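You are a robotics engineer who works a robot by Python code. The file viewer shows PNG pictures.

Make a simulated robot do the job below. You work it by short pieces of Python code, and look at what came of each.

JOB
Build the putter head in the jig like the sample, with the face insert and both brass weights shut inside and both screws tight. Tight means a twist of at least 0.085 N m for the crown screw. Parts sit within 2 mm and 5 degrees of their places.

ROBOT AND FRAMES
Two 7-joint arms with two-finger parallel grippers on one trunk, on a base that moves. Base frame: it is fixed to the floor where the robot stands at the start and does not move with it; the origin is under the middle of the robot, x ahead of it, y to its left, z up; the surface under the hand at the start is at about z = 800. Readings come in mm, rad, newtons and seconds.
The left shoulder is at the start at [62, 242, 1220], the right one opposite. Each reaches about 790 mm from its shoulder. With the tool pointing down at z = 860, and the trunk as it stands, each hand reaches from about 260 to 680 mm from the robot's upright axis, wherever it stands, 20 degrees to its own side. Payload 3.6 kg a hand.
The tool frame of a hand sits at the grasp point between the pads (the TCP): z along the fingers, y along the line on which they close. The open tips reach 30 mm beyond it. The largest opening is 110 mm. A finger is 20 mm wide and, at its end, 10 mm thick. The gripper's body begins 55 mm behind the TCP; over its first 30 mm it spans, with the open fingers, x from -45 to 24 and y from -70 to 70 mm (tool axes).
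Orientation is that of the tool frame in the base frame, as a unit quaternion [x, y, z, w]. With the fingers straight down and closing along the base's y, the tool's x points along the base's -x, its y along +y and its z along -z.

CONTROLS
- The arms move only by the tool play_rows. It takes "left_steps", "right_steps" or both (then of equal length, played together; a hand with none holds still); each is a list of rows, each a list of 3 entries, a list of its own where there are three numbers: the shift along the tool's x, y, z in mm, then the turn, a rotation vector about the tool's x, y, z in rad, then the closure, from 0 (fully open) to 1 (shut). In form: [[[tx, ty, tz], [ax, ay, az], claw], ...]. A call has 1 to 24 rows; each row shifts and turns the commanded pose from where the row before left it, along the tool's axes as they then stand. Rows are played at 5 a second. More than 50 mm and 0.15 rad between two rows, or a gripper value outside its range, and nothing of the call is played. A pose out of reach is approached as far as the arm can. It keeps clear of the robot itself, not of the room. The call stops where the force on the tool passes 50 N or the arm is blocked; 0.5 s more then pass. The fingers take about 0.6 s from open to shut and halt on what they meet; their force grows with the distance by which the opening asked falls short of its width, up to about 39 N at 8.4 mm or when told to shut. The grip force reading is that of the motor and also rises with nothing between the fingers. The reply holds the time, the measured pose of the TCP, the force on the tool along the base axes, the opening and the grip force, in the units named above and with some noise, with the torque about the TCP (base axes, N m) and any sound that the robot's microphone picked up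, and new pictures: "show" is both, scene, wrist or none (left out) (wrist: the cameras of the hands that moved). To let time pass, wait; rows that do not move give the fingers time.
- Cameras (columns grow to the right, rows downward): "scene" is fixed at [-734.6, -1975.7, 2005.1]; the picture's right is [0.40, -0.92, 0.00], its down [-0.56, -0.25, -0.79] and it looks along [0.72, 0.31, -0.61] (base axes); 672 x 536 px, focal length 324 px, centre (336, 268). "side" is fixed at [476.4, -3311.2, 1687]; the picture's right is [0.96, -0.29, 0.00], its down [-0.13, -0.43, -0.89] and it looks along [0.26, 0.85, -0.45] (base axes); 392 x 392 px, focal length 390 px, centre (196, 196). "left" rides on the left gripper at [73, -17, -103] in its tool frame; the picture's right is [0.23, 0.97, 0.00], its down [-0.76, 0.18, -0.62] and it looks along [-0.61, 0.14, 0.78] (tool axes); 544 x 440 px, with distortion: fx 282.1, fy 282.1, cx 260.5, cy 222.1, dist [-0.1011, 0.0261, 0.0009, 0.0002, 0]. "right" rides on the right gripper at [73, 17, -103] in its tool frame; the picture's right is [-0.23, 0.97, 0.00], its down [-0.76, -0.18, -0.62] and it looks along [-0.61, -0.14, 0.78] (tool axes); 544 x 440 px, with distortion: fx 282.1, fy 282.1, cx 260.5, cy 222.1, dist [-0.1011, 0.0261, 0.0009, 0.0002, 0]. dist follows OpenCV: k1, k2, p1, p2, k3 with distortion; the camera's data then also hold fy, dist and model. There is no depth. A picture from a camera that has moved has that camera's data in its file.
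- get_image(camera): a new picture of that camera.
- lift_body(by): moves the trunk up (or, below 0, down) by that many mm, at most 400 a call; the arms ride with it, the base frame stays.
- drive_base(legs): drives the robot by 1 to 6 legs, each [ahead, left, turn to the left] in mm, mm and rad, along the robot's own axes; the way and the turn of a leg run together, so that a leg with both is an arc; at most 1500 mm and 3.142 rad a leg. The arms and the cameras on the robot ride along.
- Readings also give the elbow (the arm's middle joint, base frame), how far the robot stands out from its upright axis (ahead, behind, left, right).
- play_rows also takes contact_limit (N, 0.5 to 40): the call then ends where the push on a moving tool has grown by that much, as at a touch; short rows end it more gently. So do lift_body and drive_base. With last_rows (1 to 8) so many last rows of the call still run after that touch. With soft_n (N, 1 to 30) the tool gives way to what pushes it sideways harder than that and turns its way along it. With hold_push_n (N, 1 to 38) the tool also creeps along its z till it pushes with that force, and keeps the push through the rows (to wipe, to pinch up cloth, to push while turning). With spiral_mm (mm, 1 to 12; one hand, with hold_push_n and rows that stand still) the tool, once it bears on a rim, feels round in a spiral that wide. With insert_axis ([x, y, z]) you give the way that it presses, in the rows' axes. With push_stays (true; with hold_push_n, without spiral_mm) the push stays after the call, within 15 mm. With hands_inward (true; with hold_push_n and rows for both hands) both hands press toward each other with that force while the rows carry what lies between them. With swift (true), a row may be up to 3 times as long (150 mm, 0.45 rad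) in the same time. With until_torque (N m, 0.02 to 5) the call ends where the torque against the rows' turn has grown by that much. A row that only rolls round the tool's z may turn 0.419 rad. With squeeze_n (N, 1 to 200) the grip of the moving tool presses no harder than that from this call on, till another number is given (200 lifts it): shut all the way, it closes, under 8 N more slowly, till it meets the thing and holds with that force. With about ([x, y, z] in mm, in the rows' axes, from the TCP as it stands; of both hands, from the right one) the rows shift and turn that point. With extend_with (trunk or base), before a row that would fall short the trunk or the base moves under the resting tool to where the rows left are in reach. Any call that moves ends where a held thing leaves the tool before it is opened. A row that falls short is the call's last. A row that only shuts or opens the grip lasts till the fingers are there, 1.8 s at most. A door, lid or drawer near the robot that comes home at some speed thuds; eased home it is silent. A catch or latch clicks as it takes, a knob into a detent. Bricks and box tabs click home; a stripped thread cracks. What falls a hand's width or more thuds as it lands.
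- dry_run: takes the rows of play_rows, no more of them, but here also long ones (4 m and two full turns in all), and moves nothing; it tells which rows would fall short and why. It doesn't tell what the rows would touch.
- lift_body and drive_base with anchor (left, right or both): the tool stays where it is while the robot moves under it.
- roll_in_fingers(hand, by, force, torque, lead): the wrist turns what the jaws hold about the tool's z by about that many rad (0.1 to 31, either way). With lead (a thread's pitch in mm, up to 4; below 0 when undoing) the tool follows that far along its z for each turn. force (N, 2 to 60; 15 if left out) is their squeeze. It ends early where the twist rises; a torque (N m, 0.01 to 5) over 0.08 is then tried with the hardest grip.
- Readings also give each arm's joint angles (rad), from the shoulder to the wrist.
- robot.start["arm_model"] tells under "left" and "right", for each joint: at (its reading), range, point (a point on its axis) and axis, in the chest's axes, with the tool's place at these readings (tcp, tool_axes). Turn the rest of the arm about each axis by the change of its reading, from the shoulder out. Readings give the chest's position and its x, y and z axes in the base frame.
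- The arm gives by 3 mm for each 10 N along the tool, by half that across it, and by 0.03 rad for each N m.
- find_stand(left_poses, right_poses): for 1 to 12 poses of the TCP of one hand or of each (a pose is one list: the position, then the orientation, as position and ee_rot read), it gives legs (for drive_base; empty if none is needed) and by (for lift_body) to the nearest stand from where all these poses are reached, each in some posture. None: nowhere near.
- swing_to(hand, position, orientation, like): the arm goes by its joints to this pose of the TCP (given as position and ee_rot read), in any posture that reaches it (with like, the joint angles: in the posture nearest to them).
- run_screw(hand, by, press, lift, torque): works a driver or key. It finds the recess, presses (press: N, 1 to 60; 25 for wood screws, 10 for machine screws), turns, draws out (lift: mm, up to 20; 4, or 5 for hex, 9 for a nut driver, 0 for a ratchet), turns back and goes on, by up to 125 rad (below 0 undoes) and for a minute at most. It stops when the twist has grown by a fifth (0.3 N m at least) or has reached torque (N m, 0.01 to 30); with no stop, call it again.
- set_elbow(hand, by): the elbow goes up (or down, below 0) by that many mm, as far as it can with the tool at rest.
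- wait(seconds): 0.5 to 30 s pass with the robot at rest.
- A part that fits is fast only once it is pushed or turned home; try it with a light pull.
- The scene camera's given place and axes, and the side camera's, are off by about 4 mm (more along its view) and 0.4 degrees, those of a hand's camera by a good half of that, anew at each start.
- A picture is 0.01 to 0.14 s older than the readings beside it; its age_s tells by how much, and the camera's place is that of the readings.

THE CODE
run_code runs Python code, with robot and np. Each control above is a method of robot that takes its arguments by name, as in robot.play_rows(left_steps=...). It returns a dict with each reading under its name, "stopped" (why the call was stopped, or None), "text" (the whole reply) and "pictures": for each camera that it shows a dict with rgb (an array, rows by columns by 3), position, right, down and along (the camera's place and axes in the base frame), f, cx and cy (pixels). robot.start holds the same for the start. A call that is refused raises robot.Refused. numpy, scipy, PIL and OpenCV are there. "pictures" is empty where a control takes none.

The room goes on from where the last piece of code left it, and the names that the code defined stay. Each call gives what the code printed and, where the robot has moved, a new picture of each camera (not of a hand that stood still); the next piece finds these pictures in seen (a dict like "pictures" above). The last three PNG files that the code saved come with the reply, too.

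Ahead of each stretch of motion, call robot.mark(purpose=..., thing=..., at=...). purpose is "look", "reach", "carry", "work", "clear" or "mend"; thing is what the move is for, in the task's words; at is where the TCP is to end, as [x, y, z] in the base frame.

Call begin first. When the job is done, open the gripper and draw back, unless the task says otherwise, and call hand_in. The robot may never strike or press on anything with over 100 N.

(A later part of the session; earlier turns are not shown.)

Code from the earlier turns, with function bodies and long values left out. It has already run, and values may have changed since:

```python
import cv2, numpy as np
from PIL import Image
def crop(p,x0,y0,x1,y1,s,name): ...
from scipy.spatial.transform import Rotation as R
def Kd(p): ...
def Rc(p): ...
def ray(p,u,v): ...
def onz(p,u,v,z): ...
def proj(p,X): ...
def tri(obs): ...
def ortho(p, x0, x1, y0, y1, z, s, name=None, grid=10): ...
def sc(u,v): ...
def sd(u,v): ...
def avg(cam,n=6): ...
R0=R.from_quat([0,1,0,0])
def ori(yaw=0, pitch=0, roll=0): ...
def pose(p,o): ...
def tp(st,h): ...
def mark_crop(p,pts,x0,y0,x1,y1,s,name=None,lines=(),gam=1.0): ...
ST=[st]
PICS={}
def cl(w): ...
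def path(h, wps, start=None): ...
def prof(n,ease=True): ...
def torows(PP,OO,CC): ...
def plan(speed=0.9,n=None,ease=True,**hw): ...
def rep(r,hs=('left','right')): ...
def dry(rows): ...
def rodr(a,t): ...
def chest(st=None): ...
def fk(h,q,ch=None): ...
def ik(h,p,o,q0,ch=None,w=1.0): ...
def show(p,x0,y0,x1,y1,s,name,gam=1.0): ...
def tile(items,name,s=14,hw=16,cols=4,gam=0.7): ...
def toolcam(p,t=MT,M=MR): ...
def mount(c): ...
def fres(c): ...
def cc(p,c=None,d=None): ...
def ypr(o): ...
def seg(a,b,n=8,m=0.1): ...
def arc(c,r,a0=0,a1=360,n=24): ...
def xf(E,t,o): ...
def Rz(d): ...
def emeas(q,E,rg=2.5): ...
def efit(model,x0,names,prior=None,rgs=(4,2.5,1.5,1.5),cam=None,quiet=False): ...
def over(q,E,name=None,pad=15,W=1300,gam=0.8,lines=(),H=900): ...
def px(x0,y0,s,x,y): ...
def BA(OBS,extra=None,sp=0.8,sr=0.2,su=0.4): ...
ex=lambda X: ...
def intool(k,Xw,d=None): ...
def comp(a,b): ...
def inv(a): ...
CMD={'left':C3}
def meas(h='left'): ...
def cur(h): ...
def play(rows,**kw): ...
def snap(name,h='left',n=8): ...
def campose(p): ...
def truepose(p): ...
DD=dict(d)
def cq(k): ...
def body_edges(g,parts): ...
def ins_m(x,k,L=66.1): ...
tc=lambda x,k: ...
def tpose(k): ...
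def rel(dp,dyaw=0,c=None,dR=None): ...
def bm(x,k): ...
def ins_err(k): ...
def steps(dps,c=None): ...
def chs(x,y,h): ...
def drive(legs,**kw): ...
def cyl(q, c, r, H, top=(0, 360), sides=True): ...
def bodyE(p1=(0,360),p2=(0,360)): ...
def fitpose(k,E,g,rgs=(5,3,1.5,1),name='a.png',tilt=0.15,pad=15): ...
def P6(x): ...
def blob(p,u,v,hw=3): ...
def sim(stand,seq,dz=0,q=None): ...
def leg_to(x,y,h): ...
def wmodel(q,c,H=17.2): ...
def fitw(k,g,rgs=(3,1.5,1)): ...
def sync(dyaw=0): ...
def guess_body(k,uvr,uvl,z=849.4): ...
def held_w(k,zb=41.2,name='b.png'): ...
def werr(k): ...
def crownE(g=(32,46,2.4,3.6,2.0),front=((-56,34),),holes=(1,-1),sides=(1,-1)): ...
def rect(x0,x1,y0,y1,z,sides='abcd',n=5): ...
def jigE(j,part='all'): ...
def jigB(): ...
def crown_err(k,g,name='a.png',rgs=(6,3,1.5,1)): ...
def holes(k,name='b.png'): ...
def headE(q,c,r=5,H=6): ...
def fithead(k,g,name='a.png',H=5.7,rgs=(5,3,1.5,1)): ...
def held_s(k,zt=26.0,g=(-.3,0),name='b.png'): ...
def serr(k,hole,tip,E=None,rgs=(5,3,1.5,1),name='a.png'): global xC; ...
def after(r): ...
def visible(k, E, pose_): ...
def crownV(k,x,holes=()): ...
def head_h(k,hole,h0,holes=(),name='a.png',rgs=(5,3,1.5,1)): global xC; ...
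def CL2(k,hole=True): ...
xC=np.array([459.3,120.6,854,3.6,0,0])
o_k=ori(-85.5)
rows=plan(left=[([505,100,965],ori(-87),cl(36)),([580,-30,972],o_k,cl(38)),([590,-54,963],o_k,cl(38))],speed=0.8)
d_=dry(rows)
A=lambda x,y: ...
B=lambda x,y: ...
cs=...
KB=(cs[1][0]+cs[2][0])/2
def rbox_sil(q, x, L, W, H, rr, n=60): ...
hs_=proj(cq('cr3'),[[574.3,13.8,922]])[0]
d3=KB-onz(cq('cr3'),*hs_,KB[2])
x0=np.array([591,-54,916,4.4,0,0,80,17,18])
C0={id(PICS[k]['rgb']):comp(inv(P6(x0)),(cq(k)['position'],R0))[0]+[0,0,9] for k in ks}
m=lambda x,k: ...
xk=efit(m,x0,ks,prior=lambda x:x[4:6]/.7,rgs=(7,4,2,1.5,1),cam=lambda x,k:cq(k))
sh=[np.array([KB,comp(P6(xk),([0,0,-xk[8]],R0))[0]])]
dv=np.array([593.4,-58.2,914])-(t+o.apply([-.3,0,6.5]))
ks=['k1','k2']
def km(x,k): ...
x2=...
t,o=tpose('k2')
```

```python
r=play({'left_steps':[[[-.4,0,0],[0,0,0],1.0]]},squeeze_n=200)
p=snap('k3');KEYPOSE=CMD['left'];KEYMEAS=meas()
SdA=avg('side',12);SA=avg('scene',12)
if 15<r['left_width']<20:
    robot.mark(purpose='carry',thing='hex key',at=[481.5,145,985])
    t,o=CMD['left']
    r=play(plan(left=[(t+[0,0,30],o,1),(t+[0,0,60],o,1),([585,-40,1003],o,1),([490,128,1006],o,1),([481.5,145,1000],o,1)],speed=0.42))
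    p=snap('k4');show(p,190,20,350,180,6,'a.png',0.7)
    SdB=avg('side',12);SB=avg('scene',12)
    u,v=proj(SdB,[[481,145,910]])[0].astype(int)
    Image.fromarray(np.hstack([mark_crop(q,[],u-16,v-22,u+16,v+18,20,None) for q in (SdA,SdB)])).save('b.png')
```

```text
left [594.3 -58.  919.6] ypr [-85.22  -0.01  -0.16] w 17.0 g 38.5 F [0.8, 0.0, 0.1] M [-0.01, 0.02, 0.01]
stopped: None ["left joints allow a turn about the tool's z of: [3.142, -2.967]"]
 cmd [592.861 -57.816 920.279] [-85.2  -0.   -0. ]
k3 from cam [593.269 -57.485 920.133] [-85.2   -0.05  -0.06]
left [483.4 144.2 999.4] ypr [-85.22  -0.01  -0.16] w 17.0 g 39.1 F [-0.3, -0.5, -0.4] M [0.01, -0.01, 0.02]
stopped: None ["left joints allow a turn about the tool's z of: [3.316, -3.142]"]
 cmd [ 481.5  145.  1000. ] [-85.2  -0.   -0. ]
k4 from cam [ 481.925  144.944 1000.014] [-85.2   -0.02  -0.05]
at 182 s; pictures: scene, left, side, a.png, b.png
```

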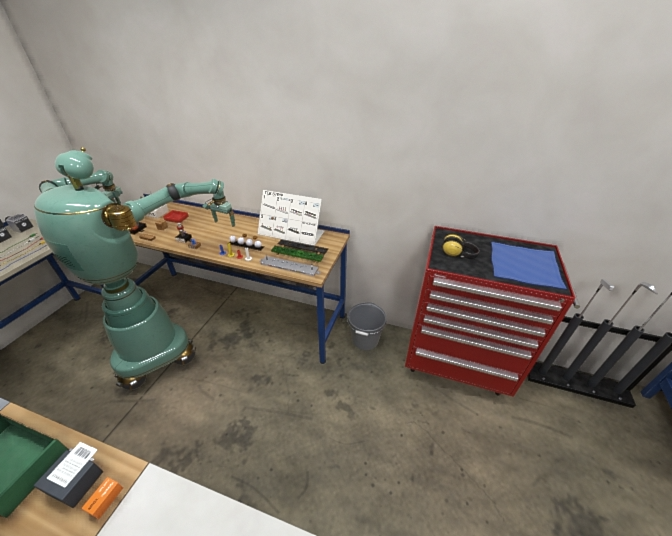

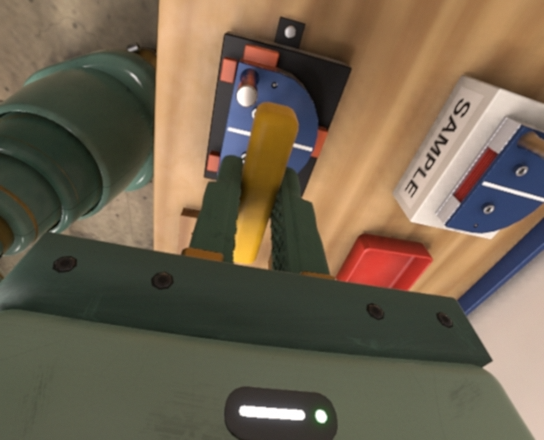

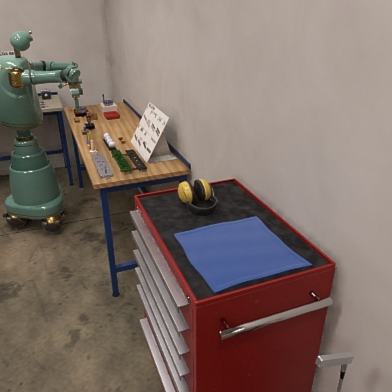

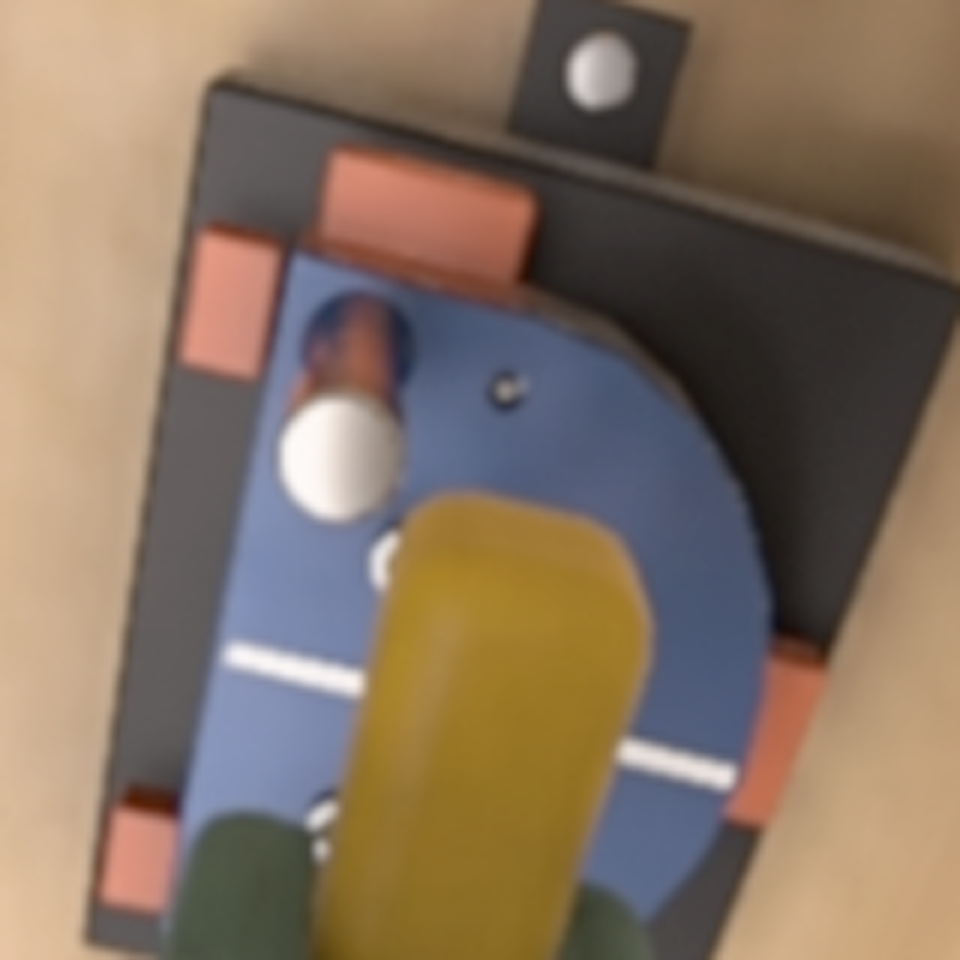

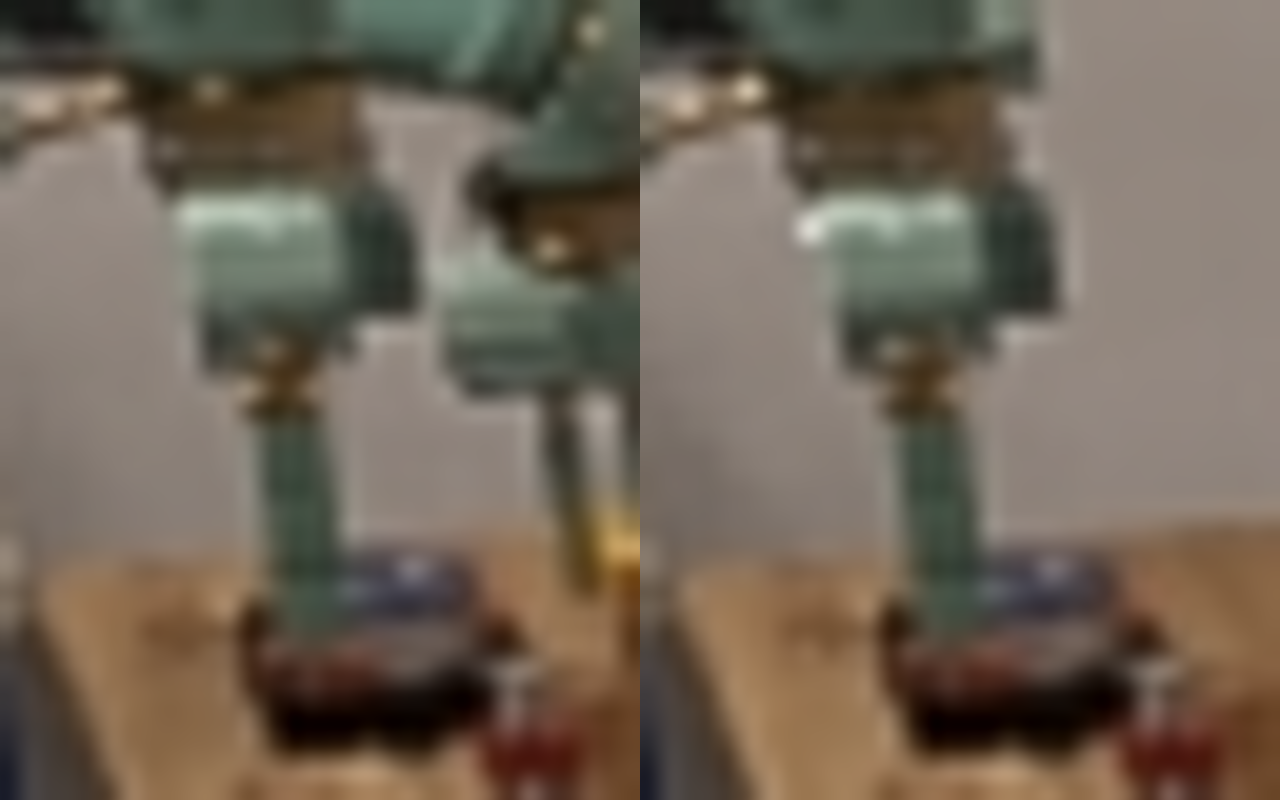

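```python
KT=np.array([-.8,.1,115.])
def keyV(k,x):
    E=crownV(k,x);q=cq(k);W=xf(E,*P6(list(x[:4])+[0,0]));t,o=tpose(k);ok=np.ones(len(E),bool)
    for s in np.linspace(0.01,.8,120):
        T=o.inv().apply(W[:,:3]+s*(q['position']-W[:,:3])-t);ok&=~((np.abs(T[:,0])<46)&(np.abs(T[:,1])<11.5)&(T[:,2]>3)&(T[:,2]<27))
    return E[ok]
def kerr(k,hole,h,rgs=(3,2,1.5,1),name='a.png'):
    global xC
    best=None
    for dx in (-2,0,2):
      for dy in (-2,0,2):
        g=np.r_[xC[:4]+[dx,dy,0,0],0,0];E=keyV(k,xC);m=lambda x,k:xf(E,*P6(x))
        x=efit(m,g,[k],prior=lambda x:x[4:6]/.15,rgs=rgs,cam=lambda x,k:cq(k),quiet=True)
        uv,nr,ok=emeas(cq(k),m(x,k),1);sc_=(ok*np.exp(-(((proj(cq(k),m(x,k)[:,:3])-uv)*nr).sum(1)/.35)**2)).sum()
        if best is None or sc_>best[0]: best=(sc_,x,m(x,k))
    xC=best[1];print('crown',xC,round(best[0],1),len(E));over(cq(k),best[2],name)
    t,o=tpose(k);e=comp(P6(xC),([24.1,hole,h],R0))[0]-(t+o.apply(KT));print('err',e);return e
e=kerr('k4',22,9.3)
print('handle moved px',np.abs(PICS['k4']['rgb'][95:112,275].astype(int)@[1,0,-1]),np.abs(PICS['k3']['rgb'][95:112,275].astype(int)@[1,0,-1]))
if np.abs(e[:2]).max()<4:
    r=play(steps([[e[0]*.5,e[1]*.5,-5],[e[0]*.5,e[1]*.5,-5],[0,0,-3]]))
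    p=snap('k5');e=kerr('k5',22,9.3)
```

```text
crown [458.857 121.172 853.377   3.628   0.008   0.009] 35.5 46
crop 207 51 6
err [ -0.48    0.467 -22.337]
handle moved px [ 42  41  42  41  41  39  29   6  30  67  92 102 105 105 105 106 107] [ 53  55  57  60  61  63  66  73  85  97 104 108 109 111 111 111 114]
left [480.3 144.  986.3] ypr [-85.22  -0.01  -0.16] w 17.0 g 39.1 F [0.5, -0.1, -0.5] M [0.0, -0.01, 0.06]
stopped: None ["left joints allow a turn about the tool's z of: [3.316, -3.142]"]
 cmd [481.02  145.467 987.   ] [-85.2  -0.   -0. ]
k5 from cam [480.945 144.959 986.846] [-85.2   -0.03  -0.04]
crown [458.413 120.43  853.198   3.732  -0.016  -0.004] 31.2 41
crop 207 55 6
err [ 0.002 -0.263 -9.342]
at 183 s; pictures: scene, left, side, a.png
```

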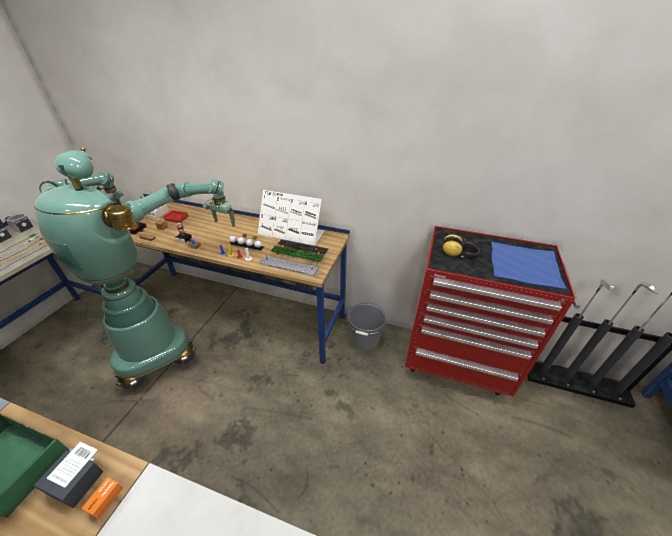

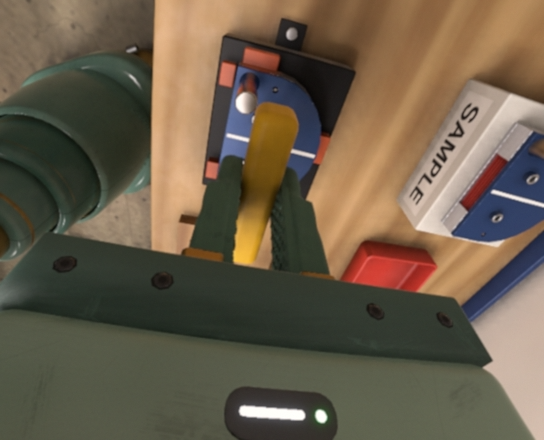

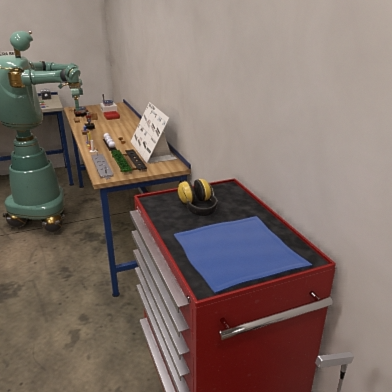

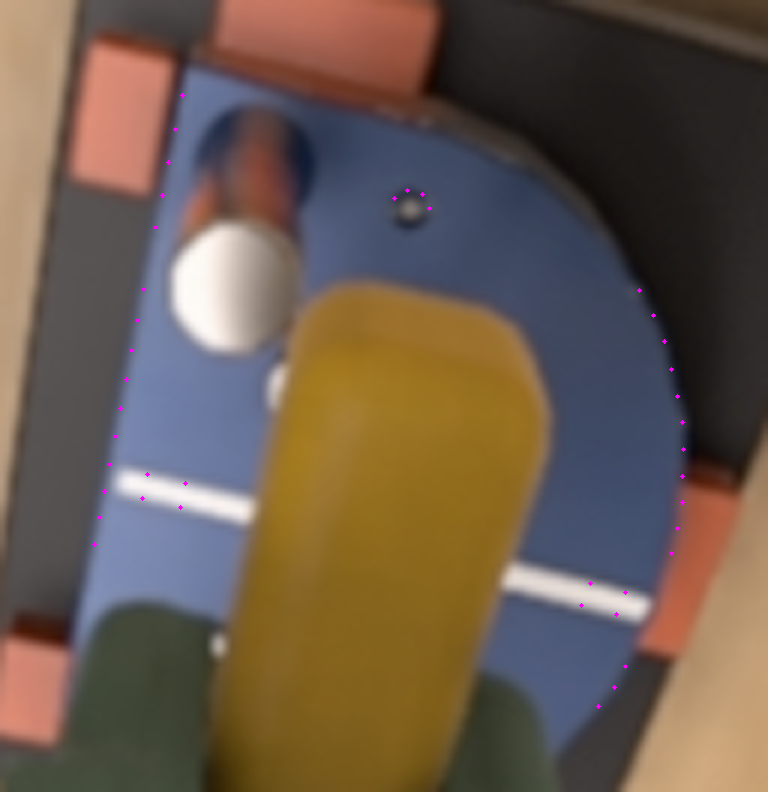

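```python
robot.mark(purpose='reach',thing='second crown screw, with the hex key',at=[481,145.3,975])
r=play(steps([[0,-.2,-1.5]]+[[0,0,-1.5]]*21),contact_limit=2.2)
p=snap('k6');e=kerr('k6',22,9.3)
```

```text
left [482.1 143.8 981.8] ypr [-85.22  -0.17  -0.16] w 17.0 g 39.0 F [-1.1, 0.4, -0.3] M [0.03, 0.01, -0.02]
stopped: stopped in row 6 (left hand): the force on the tool changed by as much as was asked; the commanded pose now lies on the row's line, as far along as the tool got ["left joints allow a turn about the tool's z of: [2.793, -3.142]", "stopped in row 6 (left hand): the force on the tool changed by as much as was asked; the commanded pose now lies on the row's line, as far along as the tool got"]
 cmd [482.1 143.8 981.8] [-85.2  -0.   -0. ]
k6 from cam [482.043 144.161 981.71 ] [-85.18  -0.08  -0.07]
crown [459.036 119.751 853.543   3.725  -0.036  -0.01 ] 31.8 40
crop 206 56 6
err [-0.405 -0.249 -3.855]
at 185 s; pictures: scene, left, side, a.png
```

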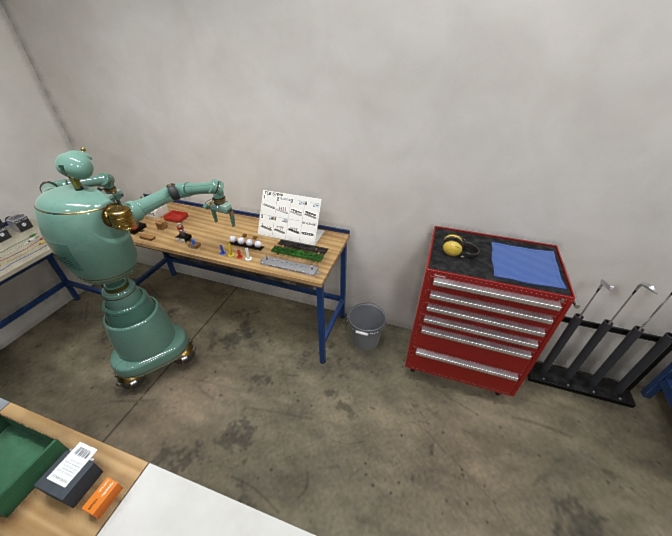

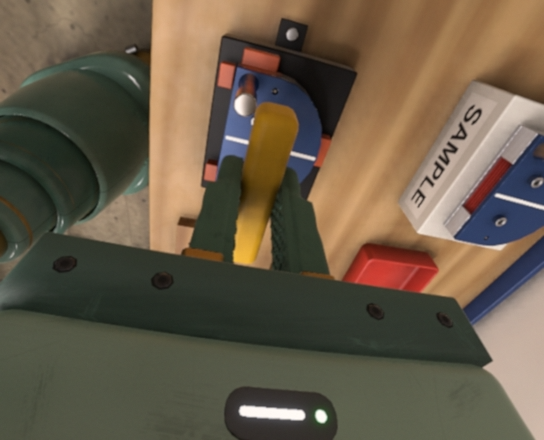

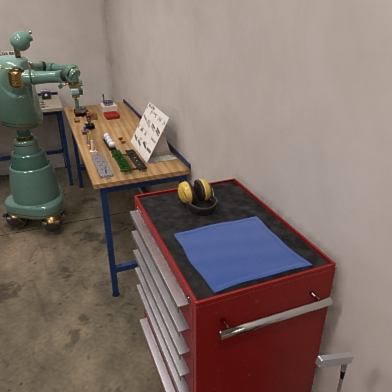

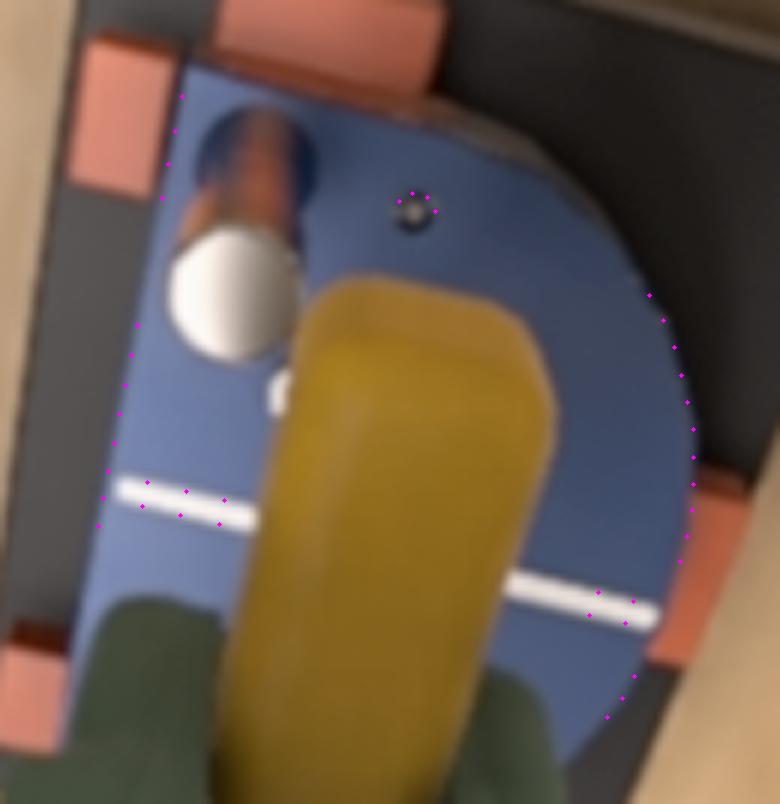

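```python
KT[2]=119.7
robot.mark(purpose='work',thing='second crown screw, with the hex key',at=[481.7,143.6,975])
r=play(steps([[-.4,-.2,3.5]]))
r=robot.run_screw(hand='left',by=32,press=8,lift=5,torque=0.15);after(r);print(r['text'].split('chest axes')[1])
p=snap('k7');e=kerr('k7',22,5.8)
```

```text
left [481.9 143.  985.3] ypr [-85.22  -0.08  -0.08] w 17.0 g 39.3 F [0.9, 0.3, 0.1] M [-0.02, 0.0, 0.01]
stopped: None ["left joints allow a turn about the tool's z of: [3.316, -3.142]"]
 cmd [481.7 143.6 985.3] [-85.2  -0.   -0. ]
left [480.6 145.  985.4] ypr [121.43  -0.26  -0.01] w 17.0 g 38.8 F [-0.4, -0.1, -1.0] M [-0.01, -0.02, 0.01]
stopped: None ['turned: 6.475']
: [[0.9931, -0.0073, -0.1174], [0.0073, 1.0, -0.0001], [0.1174, -0.0008, 0.9931]]
turned: 6.475
k7 from cam [480.645 144.964 985.609] [121.45  -0.26  -0.02]
crown [458.159 121.73  853.414   3.735   0.026  -0.134] 64.1 95
crop 184 0 5
err [ 0.324  0.119 -6.755]
at 244 s; pictures: scene, left, side, a.png
```

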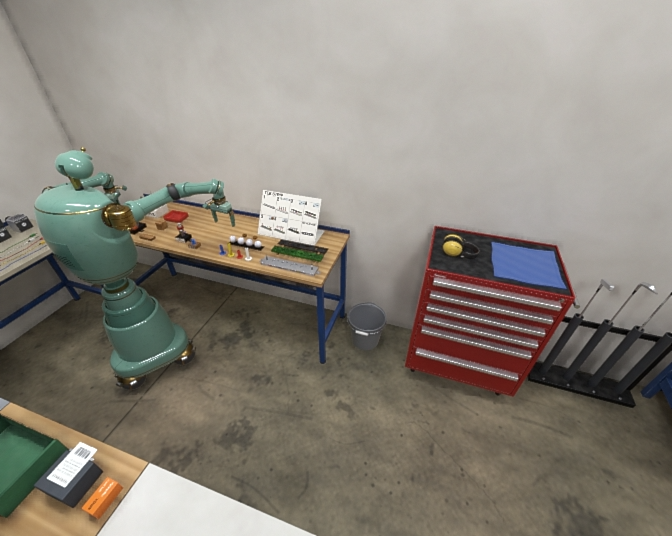

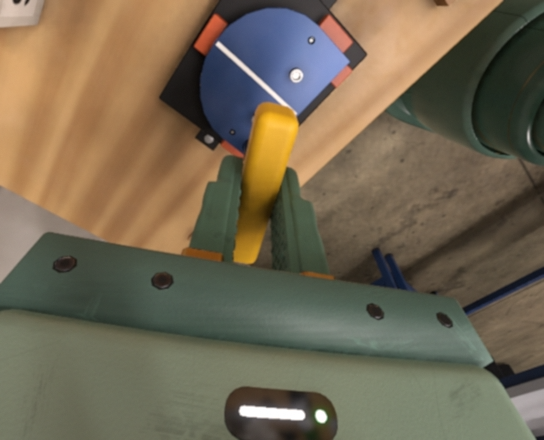

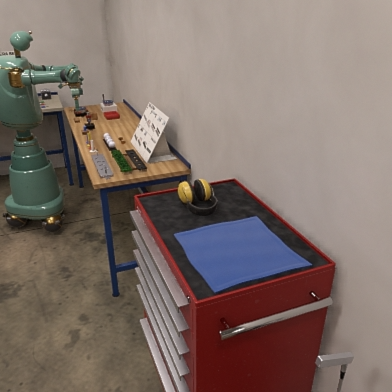

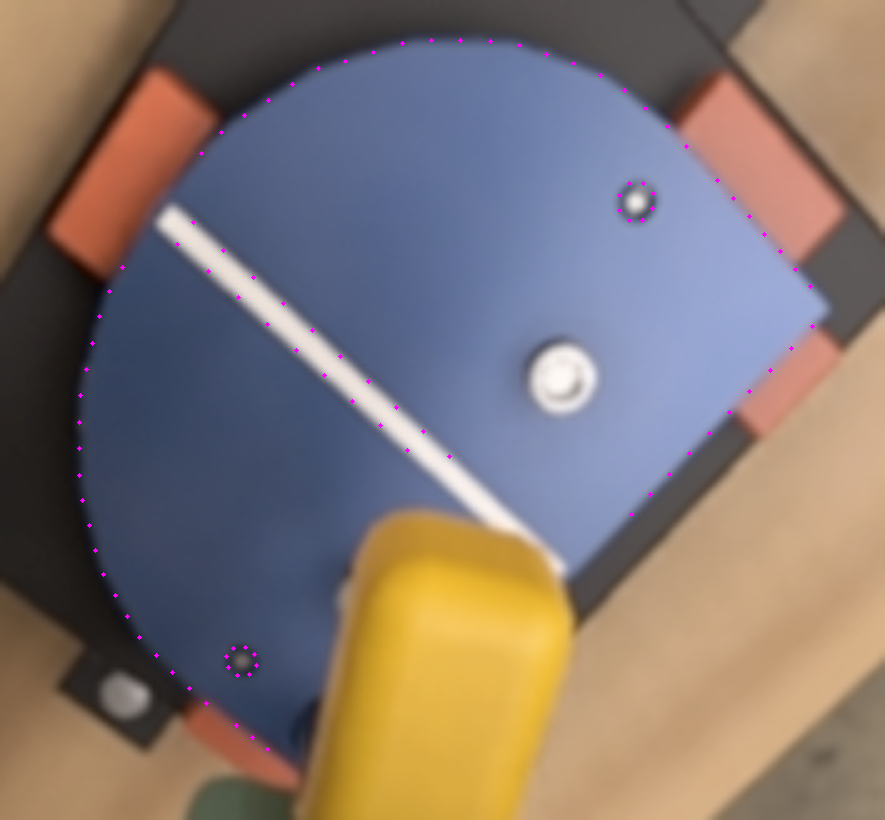

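```python
def spin(total,vmax=0.41,dz=None):
    n=1
    while np.diff(prof(n)).max()*abs(total)>vmax: n+=1
    return [[[0,0,0 if dz is None else float(dz*a)],[0,0,float(total*a)],1.0] for a in np.diff(prof(n))]
rows={'left_steps':spin(-np.radians(302))};d_=dry(rows)
if 'every row' in d_['text']:
    r=play(rows);p=snap('k8');e=kerr('k8',22,8.3)
```

```text
15 rows: every row is in reach
left [480.4 143.1 986.1] ypr [63.85 -0.    0.  ] w 17.0 g 38.7 F [0.5, -0.1, -0.5] M [0.0, 0.02, -0.04]
stopped: None ["left joints allow a turn about the tool's z of: [5.934, -0.524]"]
 cmd [480.6 145.  985.4] [63.43 -0.13 -0.22]
k8 from cam [480.442 144.444 985.535] [63.62 -0.09 -0.15]
crown [458.525 121.672 854.452   3.82    0.107  -0.074] 60.3 84
crop 157 0 5
err [ 0.209  0.349 -3.155]
at 248 s; pictures: scene, left, side, a.png
```

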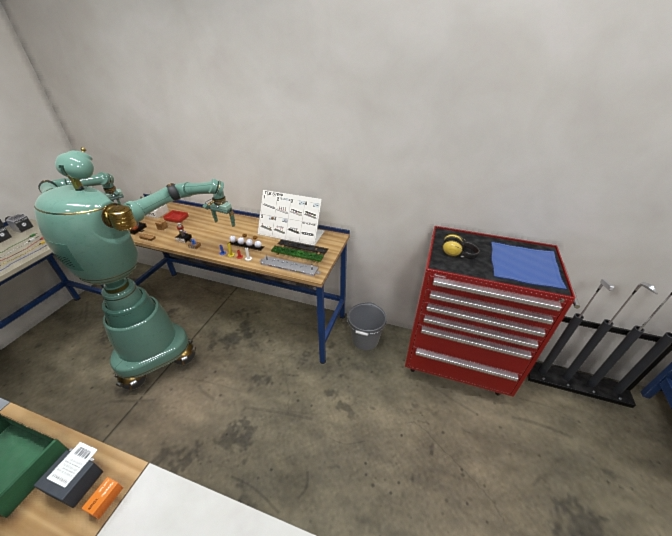

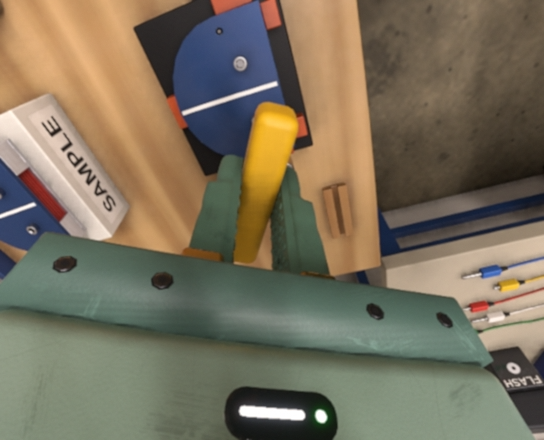

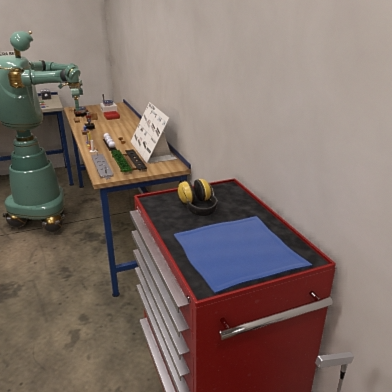

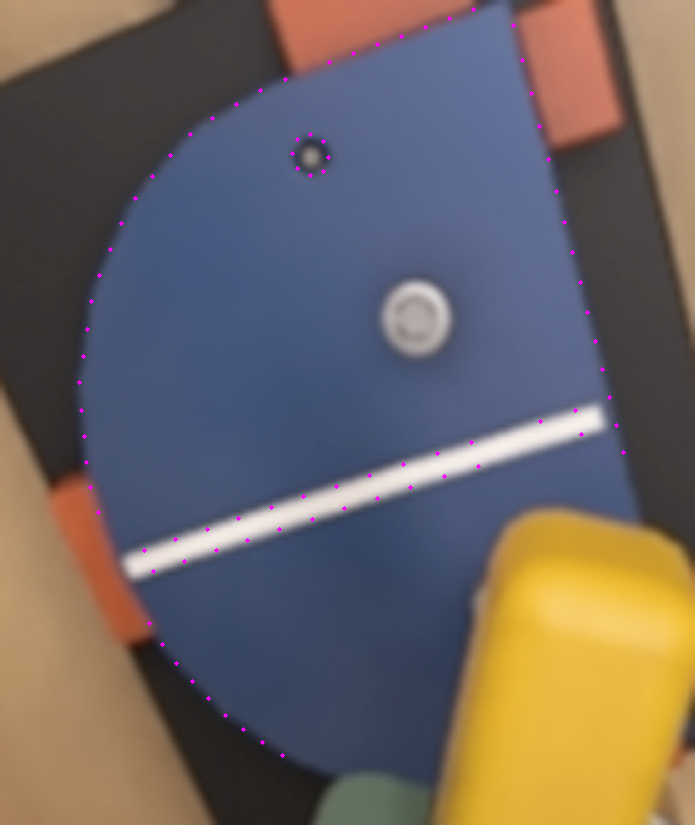

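```python
r=play(steps([[.2,.3,-1.5],[0,0,-1.5]]+[[0,0,-1.1]]*8),contact_limit=3.5)
p=snap('k9');e=kerr('k9',22,8.3,name=None)
```

```text
left [483.  143.3 979.7] ypr [63.76 -0.02 -0.26] w 17.0 g 38.8 F [-0.2, 0.0, -0.3] M [0.01, 0.0, 0.01]
stopped: stopped in row 7 (left hand): the force on the tool changed by as much as was asked; the commanded pose now lies on the row's line, as far along as the tool got ["left joints allow a turn about the tool's z of: [5.76, -0.524]", "stopped in row 7 (left hand): the force on the tool changed by as much as was asked; the commanded pose now lies on the row's line, as far along as the tool got"]
 cmd [483.  143.3 979.7] [63.43 -0.13 -0.22]
k9 from cam [482.853 143.474 979.739] [63.58 -0.11 -0.21]
crown [459.829 120.72  853.883   3.725   0.057  -0.069] 56.9 81
crop 157 0 5
err [-0.966  0.412  2.094]
at 250 s; pictures: scene, left, side
```

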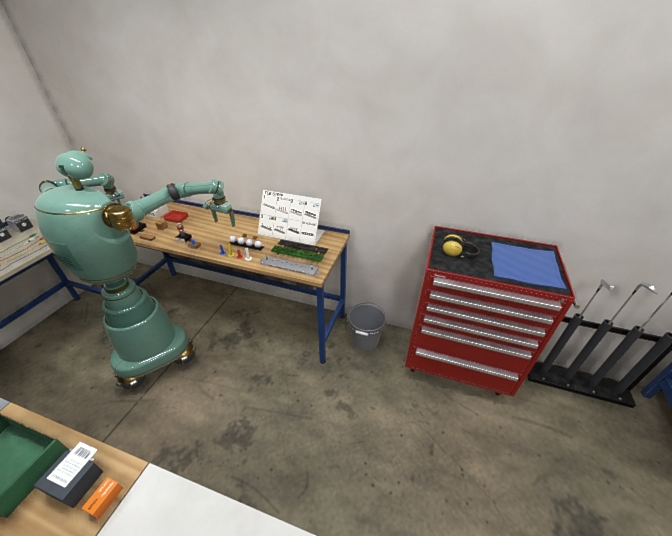

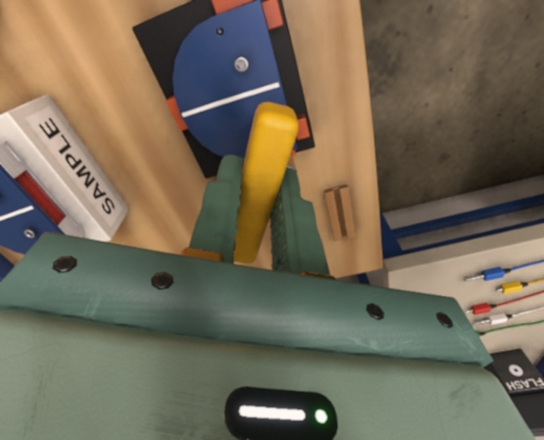

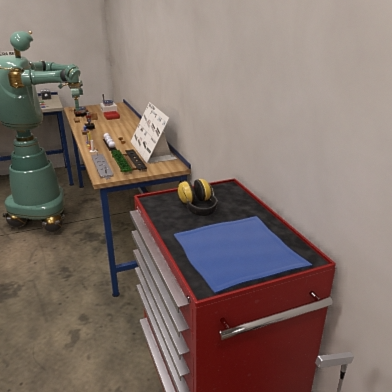

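```python
d0=CMD['left'][1].inv().apply([-.9,.4,0]).tolist()
rows=[[d0,[0,0,0.02],1.0]]+[[[0,0,0],[0,0,.11],1.0]]*10
r=play({'left_steps':rows},hold_push_n=5,until_torque=0.12)
p=snap('k10');e=kerr('k10',22,8.3,name=None)
```

```text
left [480.1 145.2 975.5] ypr [-0.57  0.23 -0.11] w 17.0 g 38.8 F [-0.6, 0.4, 3.8] M [-0.04, 0.1, 0.01]
stopped: None ["left joints allow a turn about the tool's z of: [4.363, -1.745]"]
 cmd [480.1 145.2 975.5] [-0.74  0.15 -0.21]
k10 from cam [480.012 145.155 975.825] [-0.67  0.16 -0.16]
crown [459.71  121.449 852.814   3.351  -0.025  -0.011] 39.4 46
crop 143 66 7
err [ 1.344 -0.081  4.993]
at 252 s; pictures: scene, left, side
```

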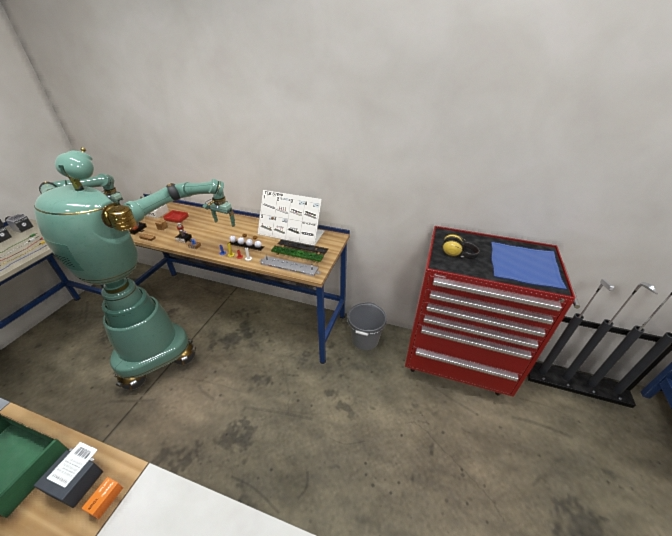

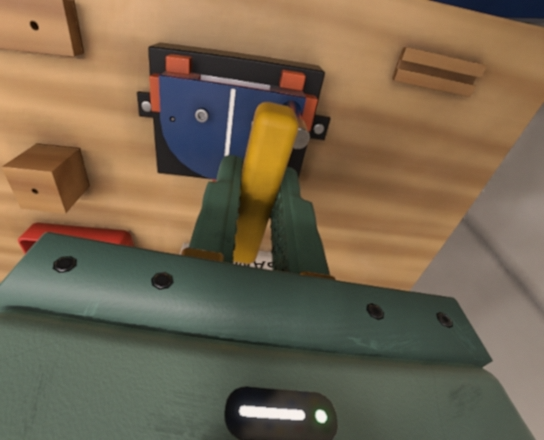

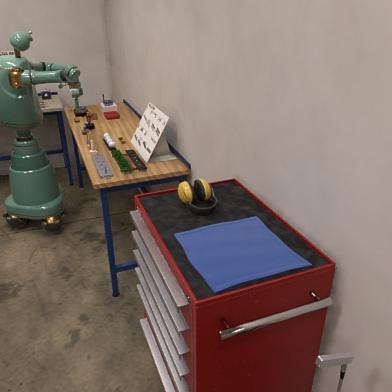

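```python
rows=spin(4.12,0.26);rows[0][0]=CMD['left'][1].inv().apply([.6,0,0]).tolist()
r=play({'left_steps':rows},hold_push_n=5,until_torque=0.11)
p=snap('k11');e=kerr('k11',22,8.3,name=None);print(r['left_joint angles'])
```

```text
left [481.9 145.2 976.2] ypr [123.38  -0.47   0.4 ] w 17.0 g 38.6 F [-0.8, -1.1, 4.3] M [-0.15, 0.02, 0.01]
stopped: None ["left joints allow a turn about the tool's z of: [0.524, -5.934]"]
 cmd [481.9 145.2 976.2] [123.2   -0.26  -0.  ]
k11 from cam [481.703 145.241 976.105] [123.27  -0.36   0.15]
crown [458.431 122.138 853.5     3.812   0.035  -0.015] 61.5 90
crop 182 0 5
err [-0.305  0.64   5.377]
[0.874, 1.21, -0.771, 1.962, 2.044, -2.068, -2.793]
at 257 s; pictures: scene, left, side
```

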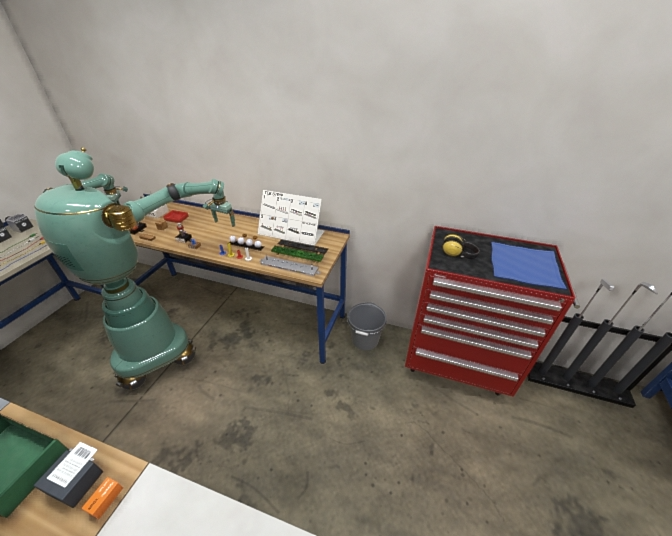

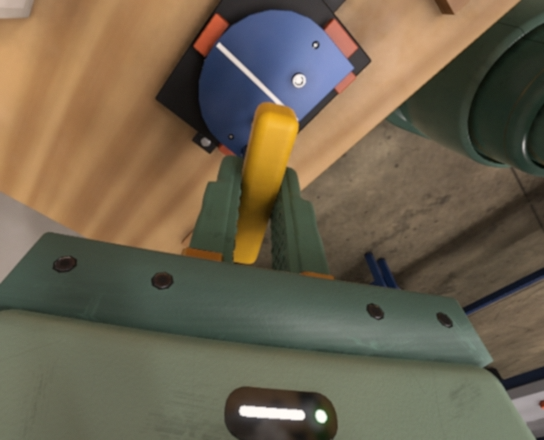

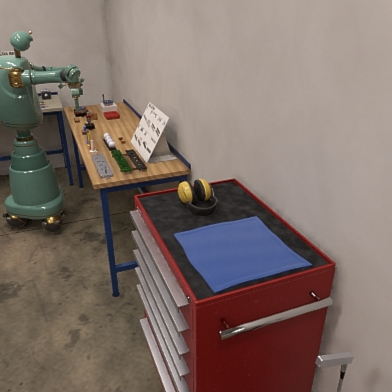

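```python
def back(name,lift=6.5,deg=302):
    o=CMD['left'][1]
    rows=steps([[0,0,lift*.5],[0,0,lift*.5]])['left_steps']+spin(-np.radians(deg))
    r=play({'left_steps':rows});snap(name);return r
r=back('k12');e=kerr('k12',22,7.0,name=None)
rows=steps([[e[0],e[1],-1.2],[0,0,-1]])['left_steps']+[[[0,0,0],[0,0,a],1.0] for a in [.02,.03,.05,.07,.09]+[.11]*10]
r=play({'left_steps':rows},hold_push_n=5,until_torque=0.09)
p=snap('k13');e=kerr('k13',22,0,name=None)
```

```text
left [481.3 144.6 980.6] ypr [65.41 -0.16 -0.03] w 17.0 g 39.1 F [-0.1, 0.4, -1.3] M [0.02, -0.04, -0.06]
stopped: None ["left joints allow a turn about the tool's z of: [5.934, -0.524]"]
 cmd [481.9 145.2 982.7] [65.2  -0.13 -0.22]
k12 from cam [481.881 144.974 981.608] [65.31 -0.16 -0.15]
crown [459.416 122.075 855.628   3.631   0.03   -0.103] 58.4 82
crop 157 0 5
err [-0.196  0.273  0.669]
left [480.2 145.5 975.1] ypr [-12.29  -0.18  -0.48] w 17.0 g 39.1 F [-1.1, 0.3, 3.7] M [0.05, 0.16, 0.02]
stopped: None ["left joints allow a turn about the tool's z of: [4.189, -1.92]"]
 cmd [480.2 145.5 975.1] [-12.72   0.19  -0.18]
k13 from cam [480.163 145.666 975.245] [-12.54   0.04  -0.31]
crown [459.673 121.482 852.423   2.896  -0.013   0.021] 34.3 41
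crop 141 81 7
err [ 1.719 -0.258 -3.11 ]
at 264 s; pictures: scene, left, side
```

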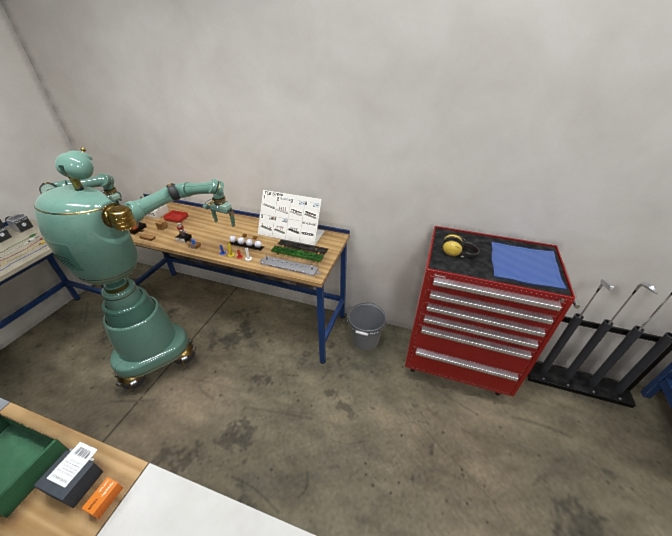

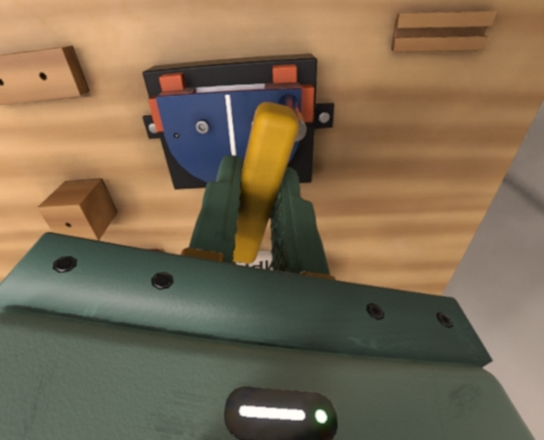

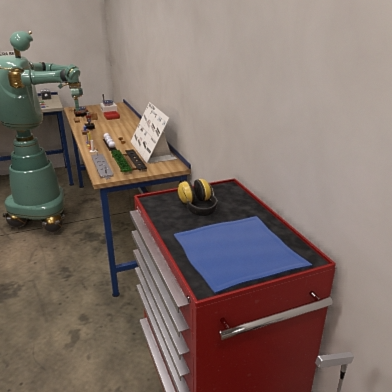

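```python
rows=[[[0,0,0],[0,0,3.9/44],1.0] for i in range(44)];rows[0][0]=CMD['left'][1].inv().apply([.4,0,0]).tolist()
r=play({'left_steps':rows},hold_push_n=5,until_torque=0.08)
p=snap('k14');e=kerr('k14',22,0,name=None)
```

```text
left [481.3 147.4 974.4] ypr [123.95  -0.42   0.3 ] w 17.0 g 38.5 F [-0.7, -1.5, 3.8] M [-0.16, 0.02, -0.02]
stopped: None ["left joints allow a turn about the tool's z of: [0.524, -5.76]"]
 cmd [481.3 147.4 974.4] [123.83  -0.26  -0.  ]
k14 from cam [481.352 147.065 974.544] [123.89  -0.33   0.07]
crown [458.13  124.103 852.864   3.648   0.024  -0.056] 64.6 91
crop 182 0 5
err [-0.303  0.581 -2.008]
at 274 s; pictures: scene, left, side
```

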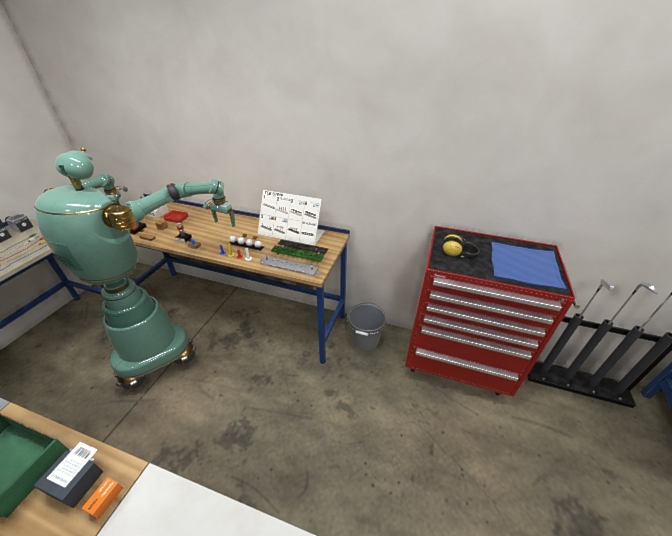

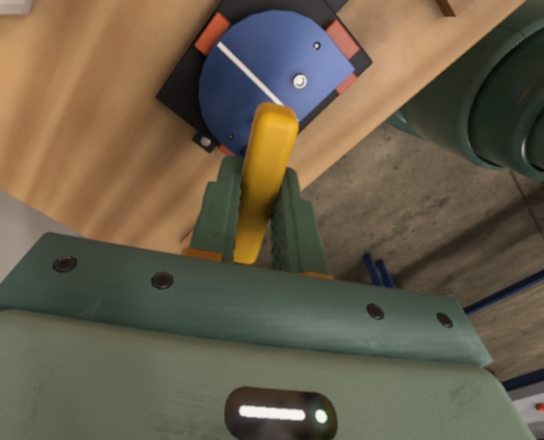

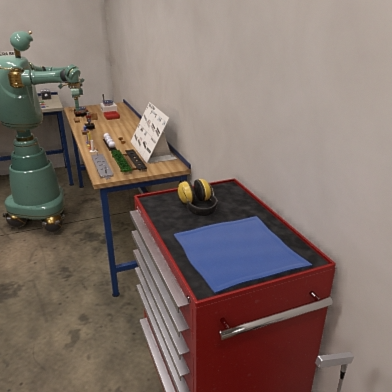

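```python
def stroke(nm):
    global xC
    r=back(nm+'a',lift=7.5);e=kerr(nm+'a',22,6.2,name=None)
    rows=steps([[e[0],e[1],-1.5],[0,0,-1.2]])['left_steps']+[[[0,0,0],[0,0,a],1.0] for a in [.02,.03,.05,.07]+[.088]*58]
    rows[14][0]=(CMD['left'][1]*R.from_rotvec([0,0,.87])).inv().apply([.7,0,0]).tolist()
    r=play({'left_steps':rows},hold_push_n=5,until_torque=0.08)
    p=snap(nm+'b');e=kerr(nm+'b',22,0,name=None);return r
r=stroke('k15')
```

```text
left [481.6 145.2 980. ] ypr [66.33 -0.22 -0.13] w 17.0 g 39.0 F [0.4, -0.1, -0.8] M [0.02, -0.01, 0.0]
stopped: None ["left joints allow a turn about the tool's z of: [5.934, -0.524]"]
 cmd [481.3 147.4 981.9] [65.83 -0.13 -0.22]
k15a from cam [481.341 146.528 981.248] [66.02 -0.2  -0.2 ]
crown [458.518 123.139 854.568   3.62    0.038  -0.101] 60.9 82
crop 158 0 5
err [-0.606 -0.112 -0.833]
left [482.2 146.  975.7] ypr [-157.04    0.43    0.38] w 17.0 g 39.1 F [-0.8, -0.4, 1.6] M [-0.04, 0.08, 0.04]
stopped: stopped in row 6 (left hand): the torque grew by the amount asked; the commanded pose is now the measured one ["left joints allow a turn about the tool's z of: [1.92, -4.538]", 'stopped in row 6 (left hand): the torque grew by the amount asked; the commanded pose is now the measured one']
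 cmd [482.2 146.  975.7] [123.65  -0.26  -0.  ]
k15b from cam [482.341 146.108 975.365] [153.9   -0.07   0.2 ]
crown [459.756 124.836 847.843   7.453   0.02    0.02 ] 10.6 80
crop 189 12 6
err [-0.728  3.848 -7.823]
at 289 s; pictures: scene, left, side
```

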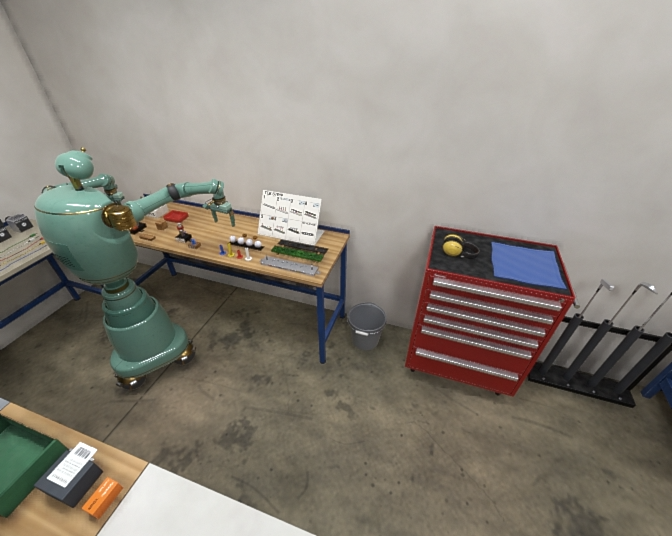

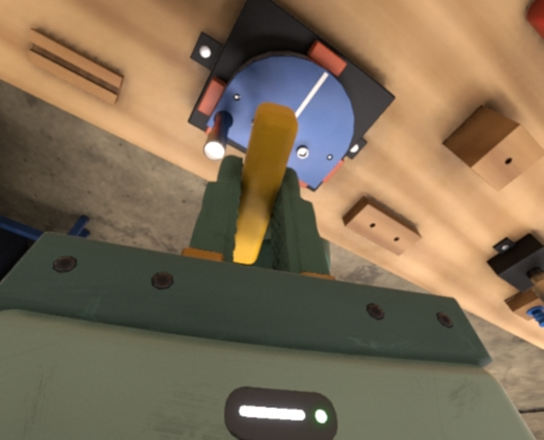

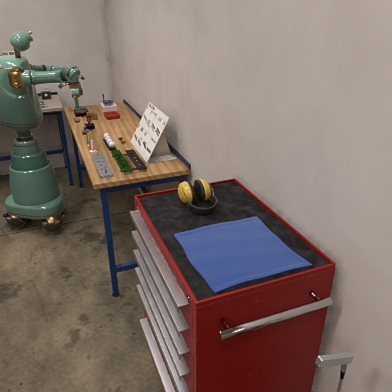

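```python
CMD['left']=meas();PICS['k15b']['cmd']=CMD['left'];PICS['k15b'].pop('tp',None)
xC=np.array([458.6,122,853.5,3.6,0,0]);e=kerr('k15b',22,0,name=None)
def mz(n=5):
    v=[]
    for i in range(n):
        r=robot.wait(seconds=0.5);ST.append(r);v.append(r['left_moment'][2])
    print('Mz',v,'mean %.3f'%np.mean(v),'F',r['left_mean force'],'w',r['left_width']);return np.mean(v)
m0=mz(3)
def tight(step,n): 
    r=play({'left_steps':[[[0,0,0],[0,0,step],1.0]]*n},hold_push_n=6)
    return r
r=tight(.015,4);m1=mz(4)
```

```text
crown [457.874 119.925 853.23    4.089  -0.023   0.055] 37.0 54
crop 218 61 6
err [-0.797 -1.147 -2.416]
Mz [0.02, 0.03, 0.02] mean 0.023 F [-0.9, 0.0, 1.26] w 17.0
left [481.8 146.4 975.6] ypr [-160.42    0.32    0.53] w 17.0 g 39.1 F [-0.4, -0.4, 8.3] M [0.06, 0.08, 0.1]
stopped: None ["left joints allow a turn about the tool's z of: [1.571, -4.538]"]
 cmd [481.8 146.4 975.6] [-160.48    0.4     0.41]
Mz [0.12, 0.09, 0.1, 0.03] mean 0.085 F [-0.88, -0.25, 6.74] w 17.0
at 294 s; pictures: scene, left, side
```

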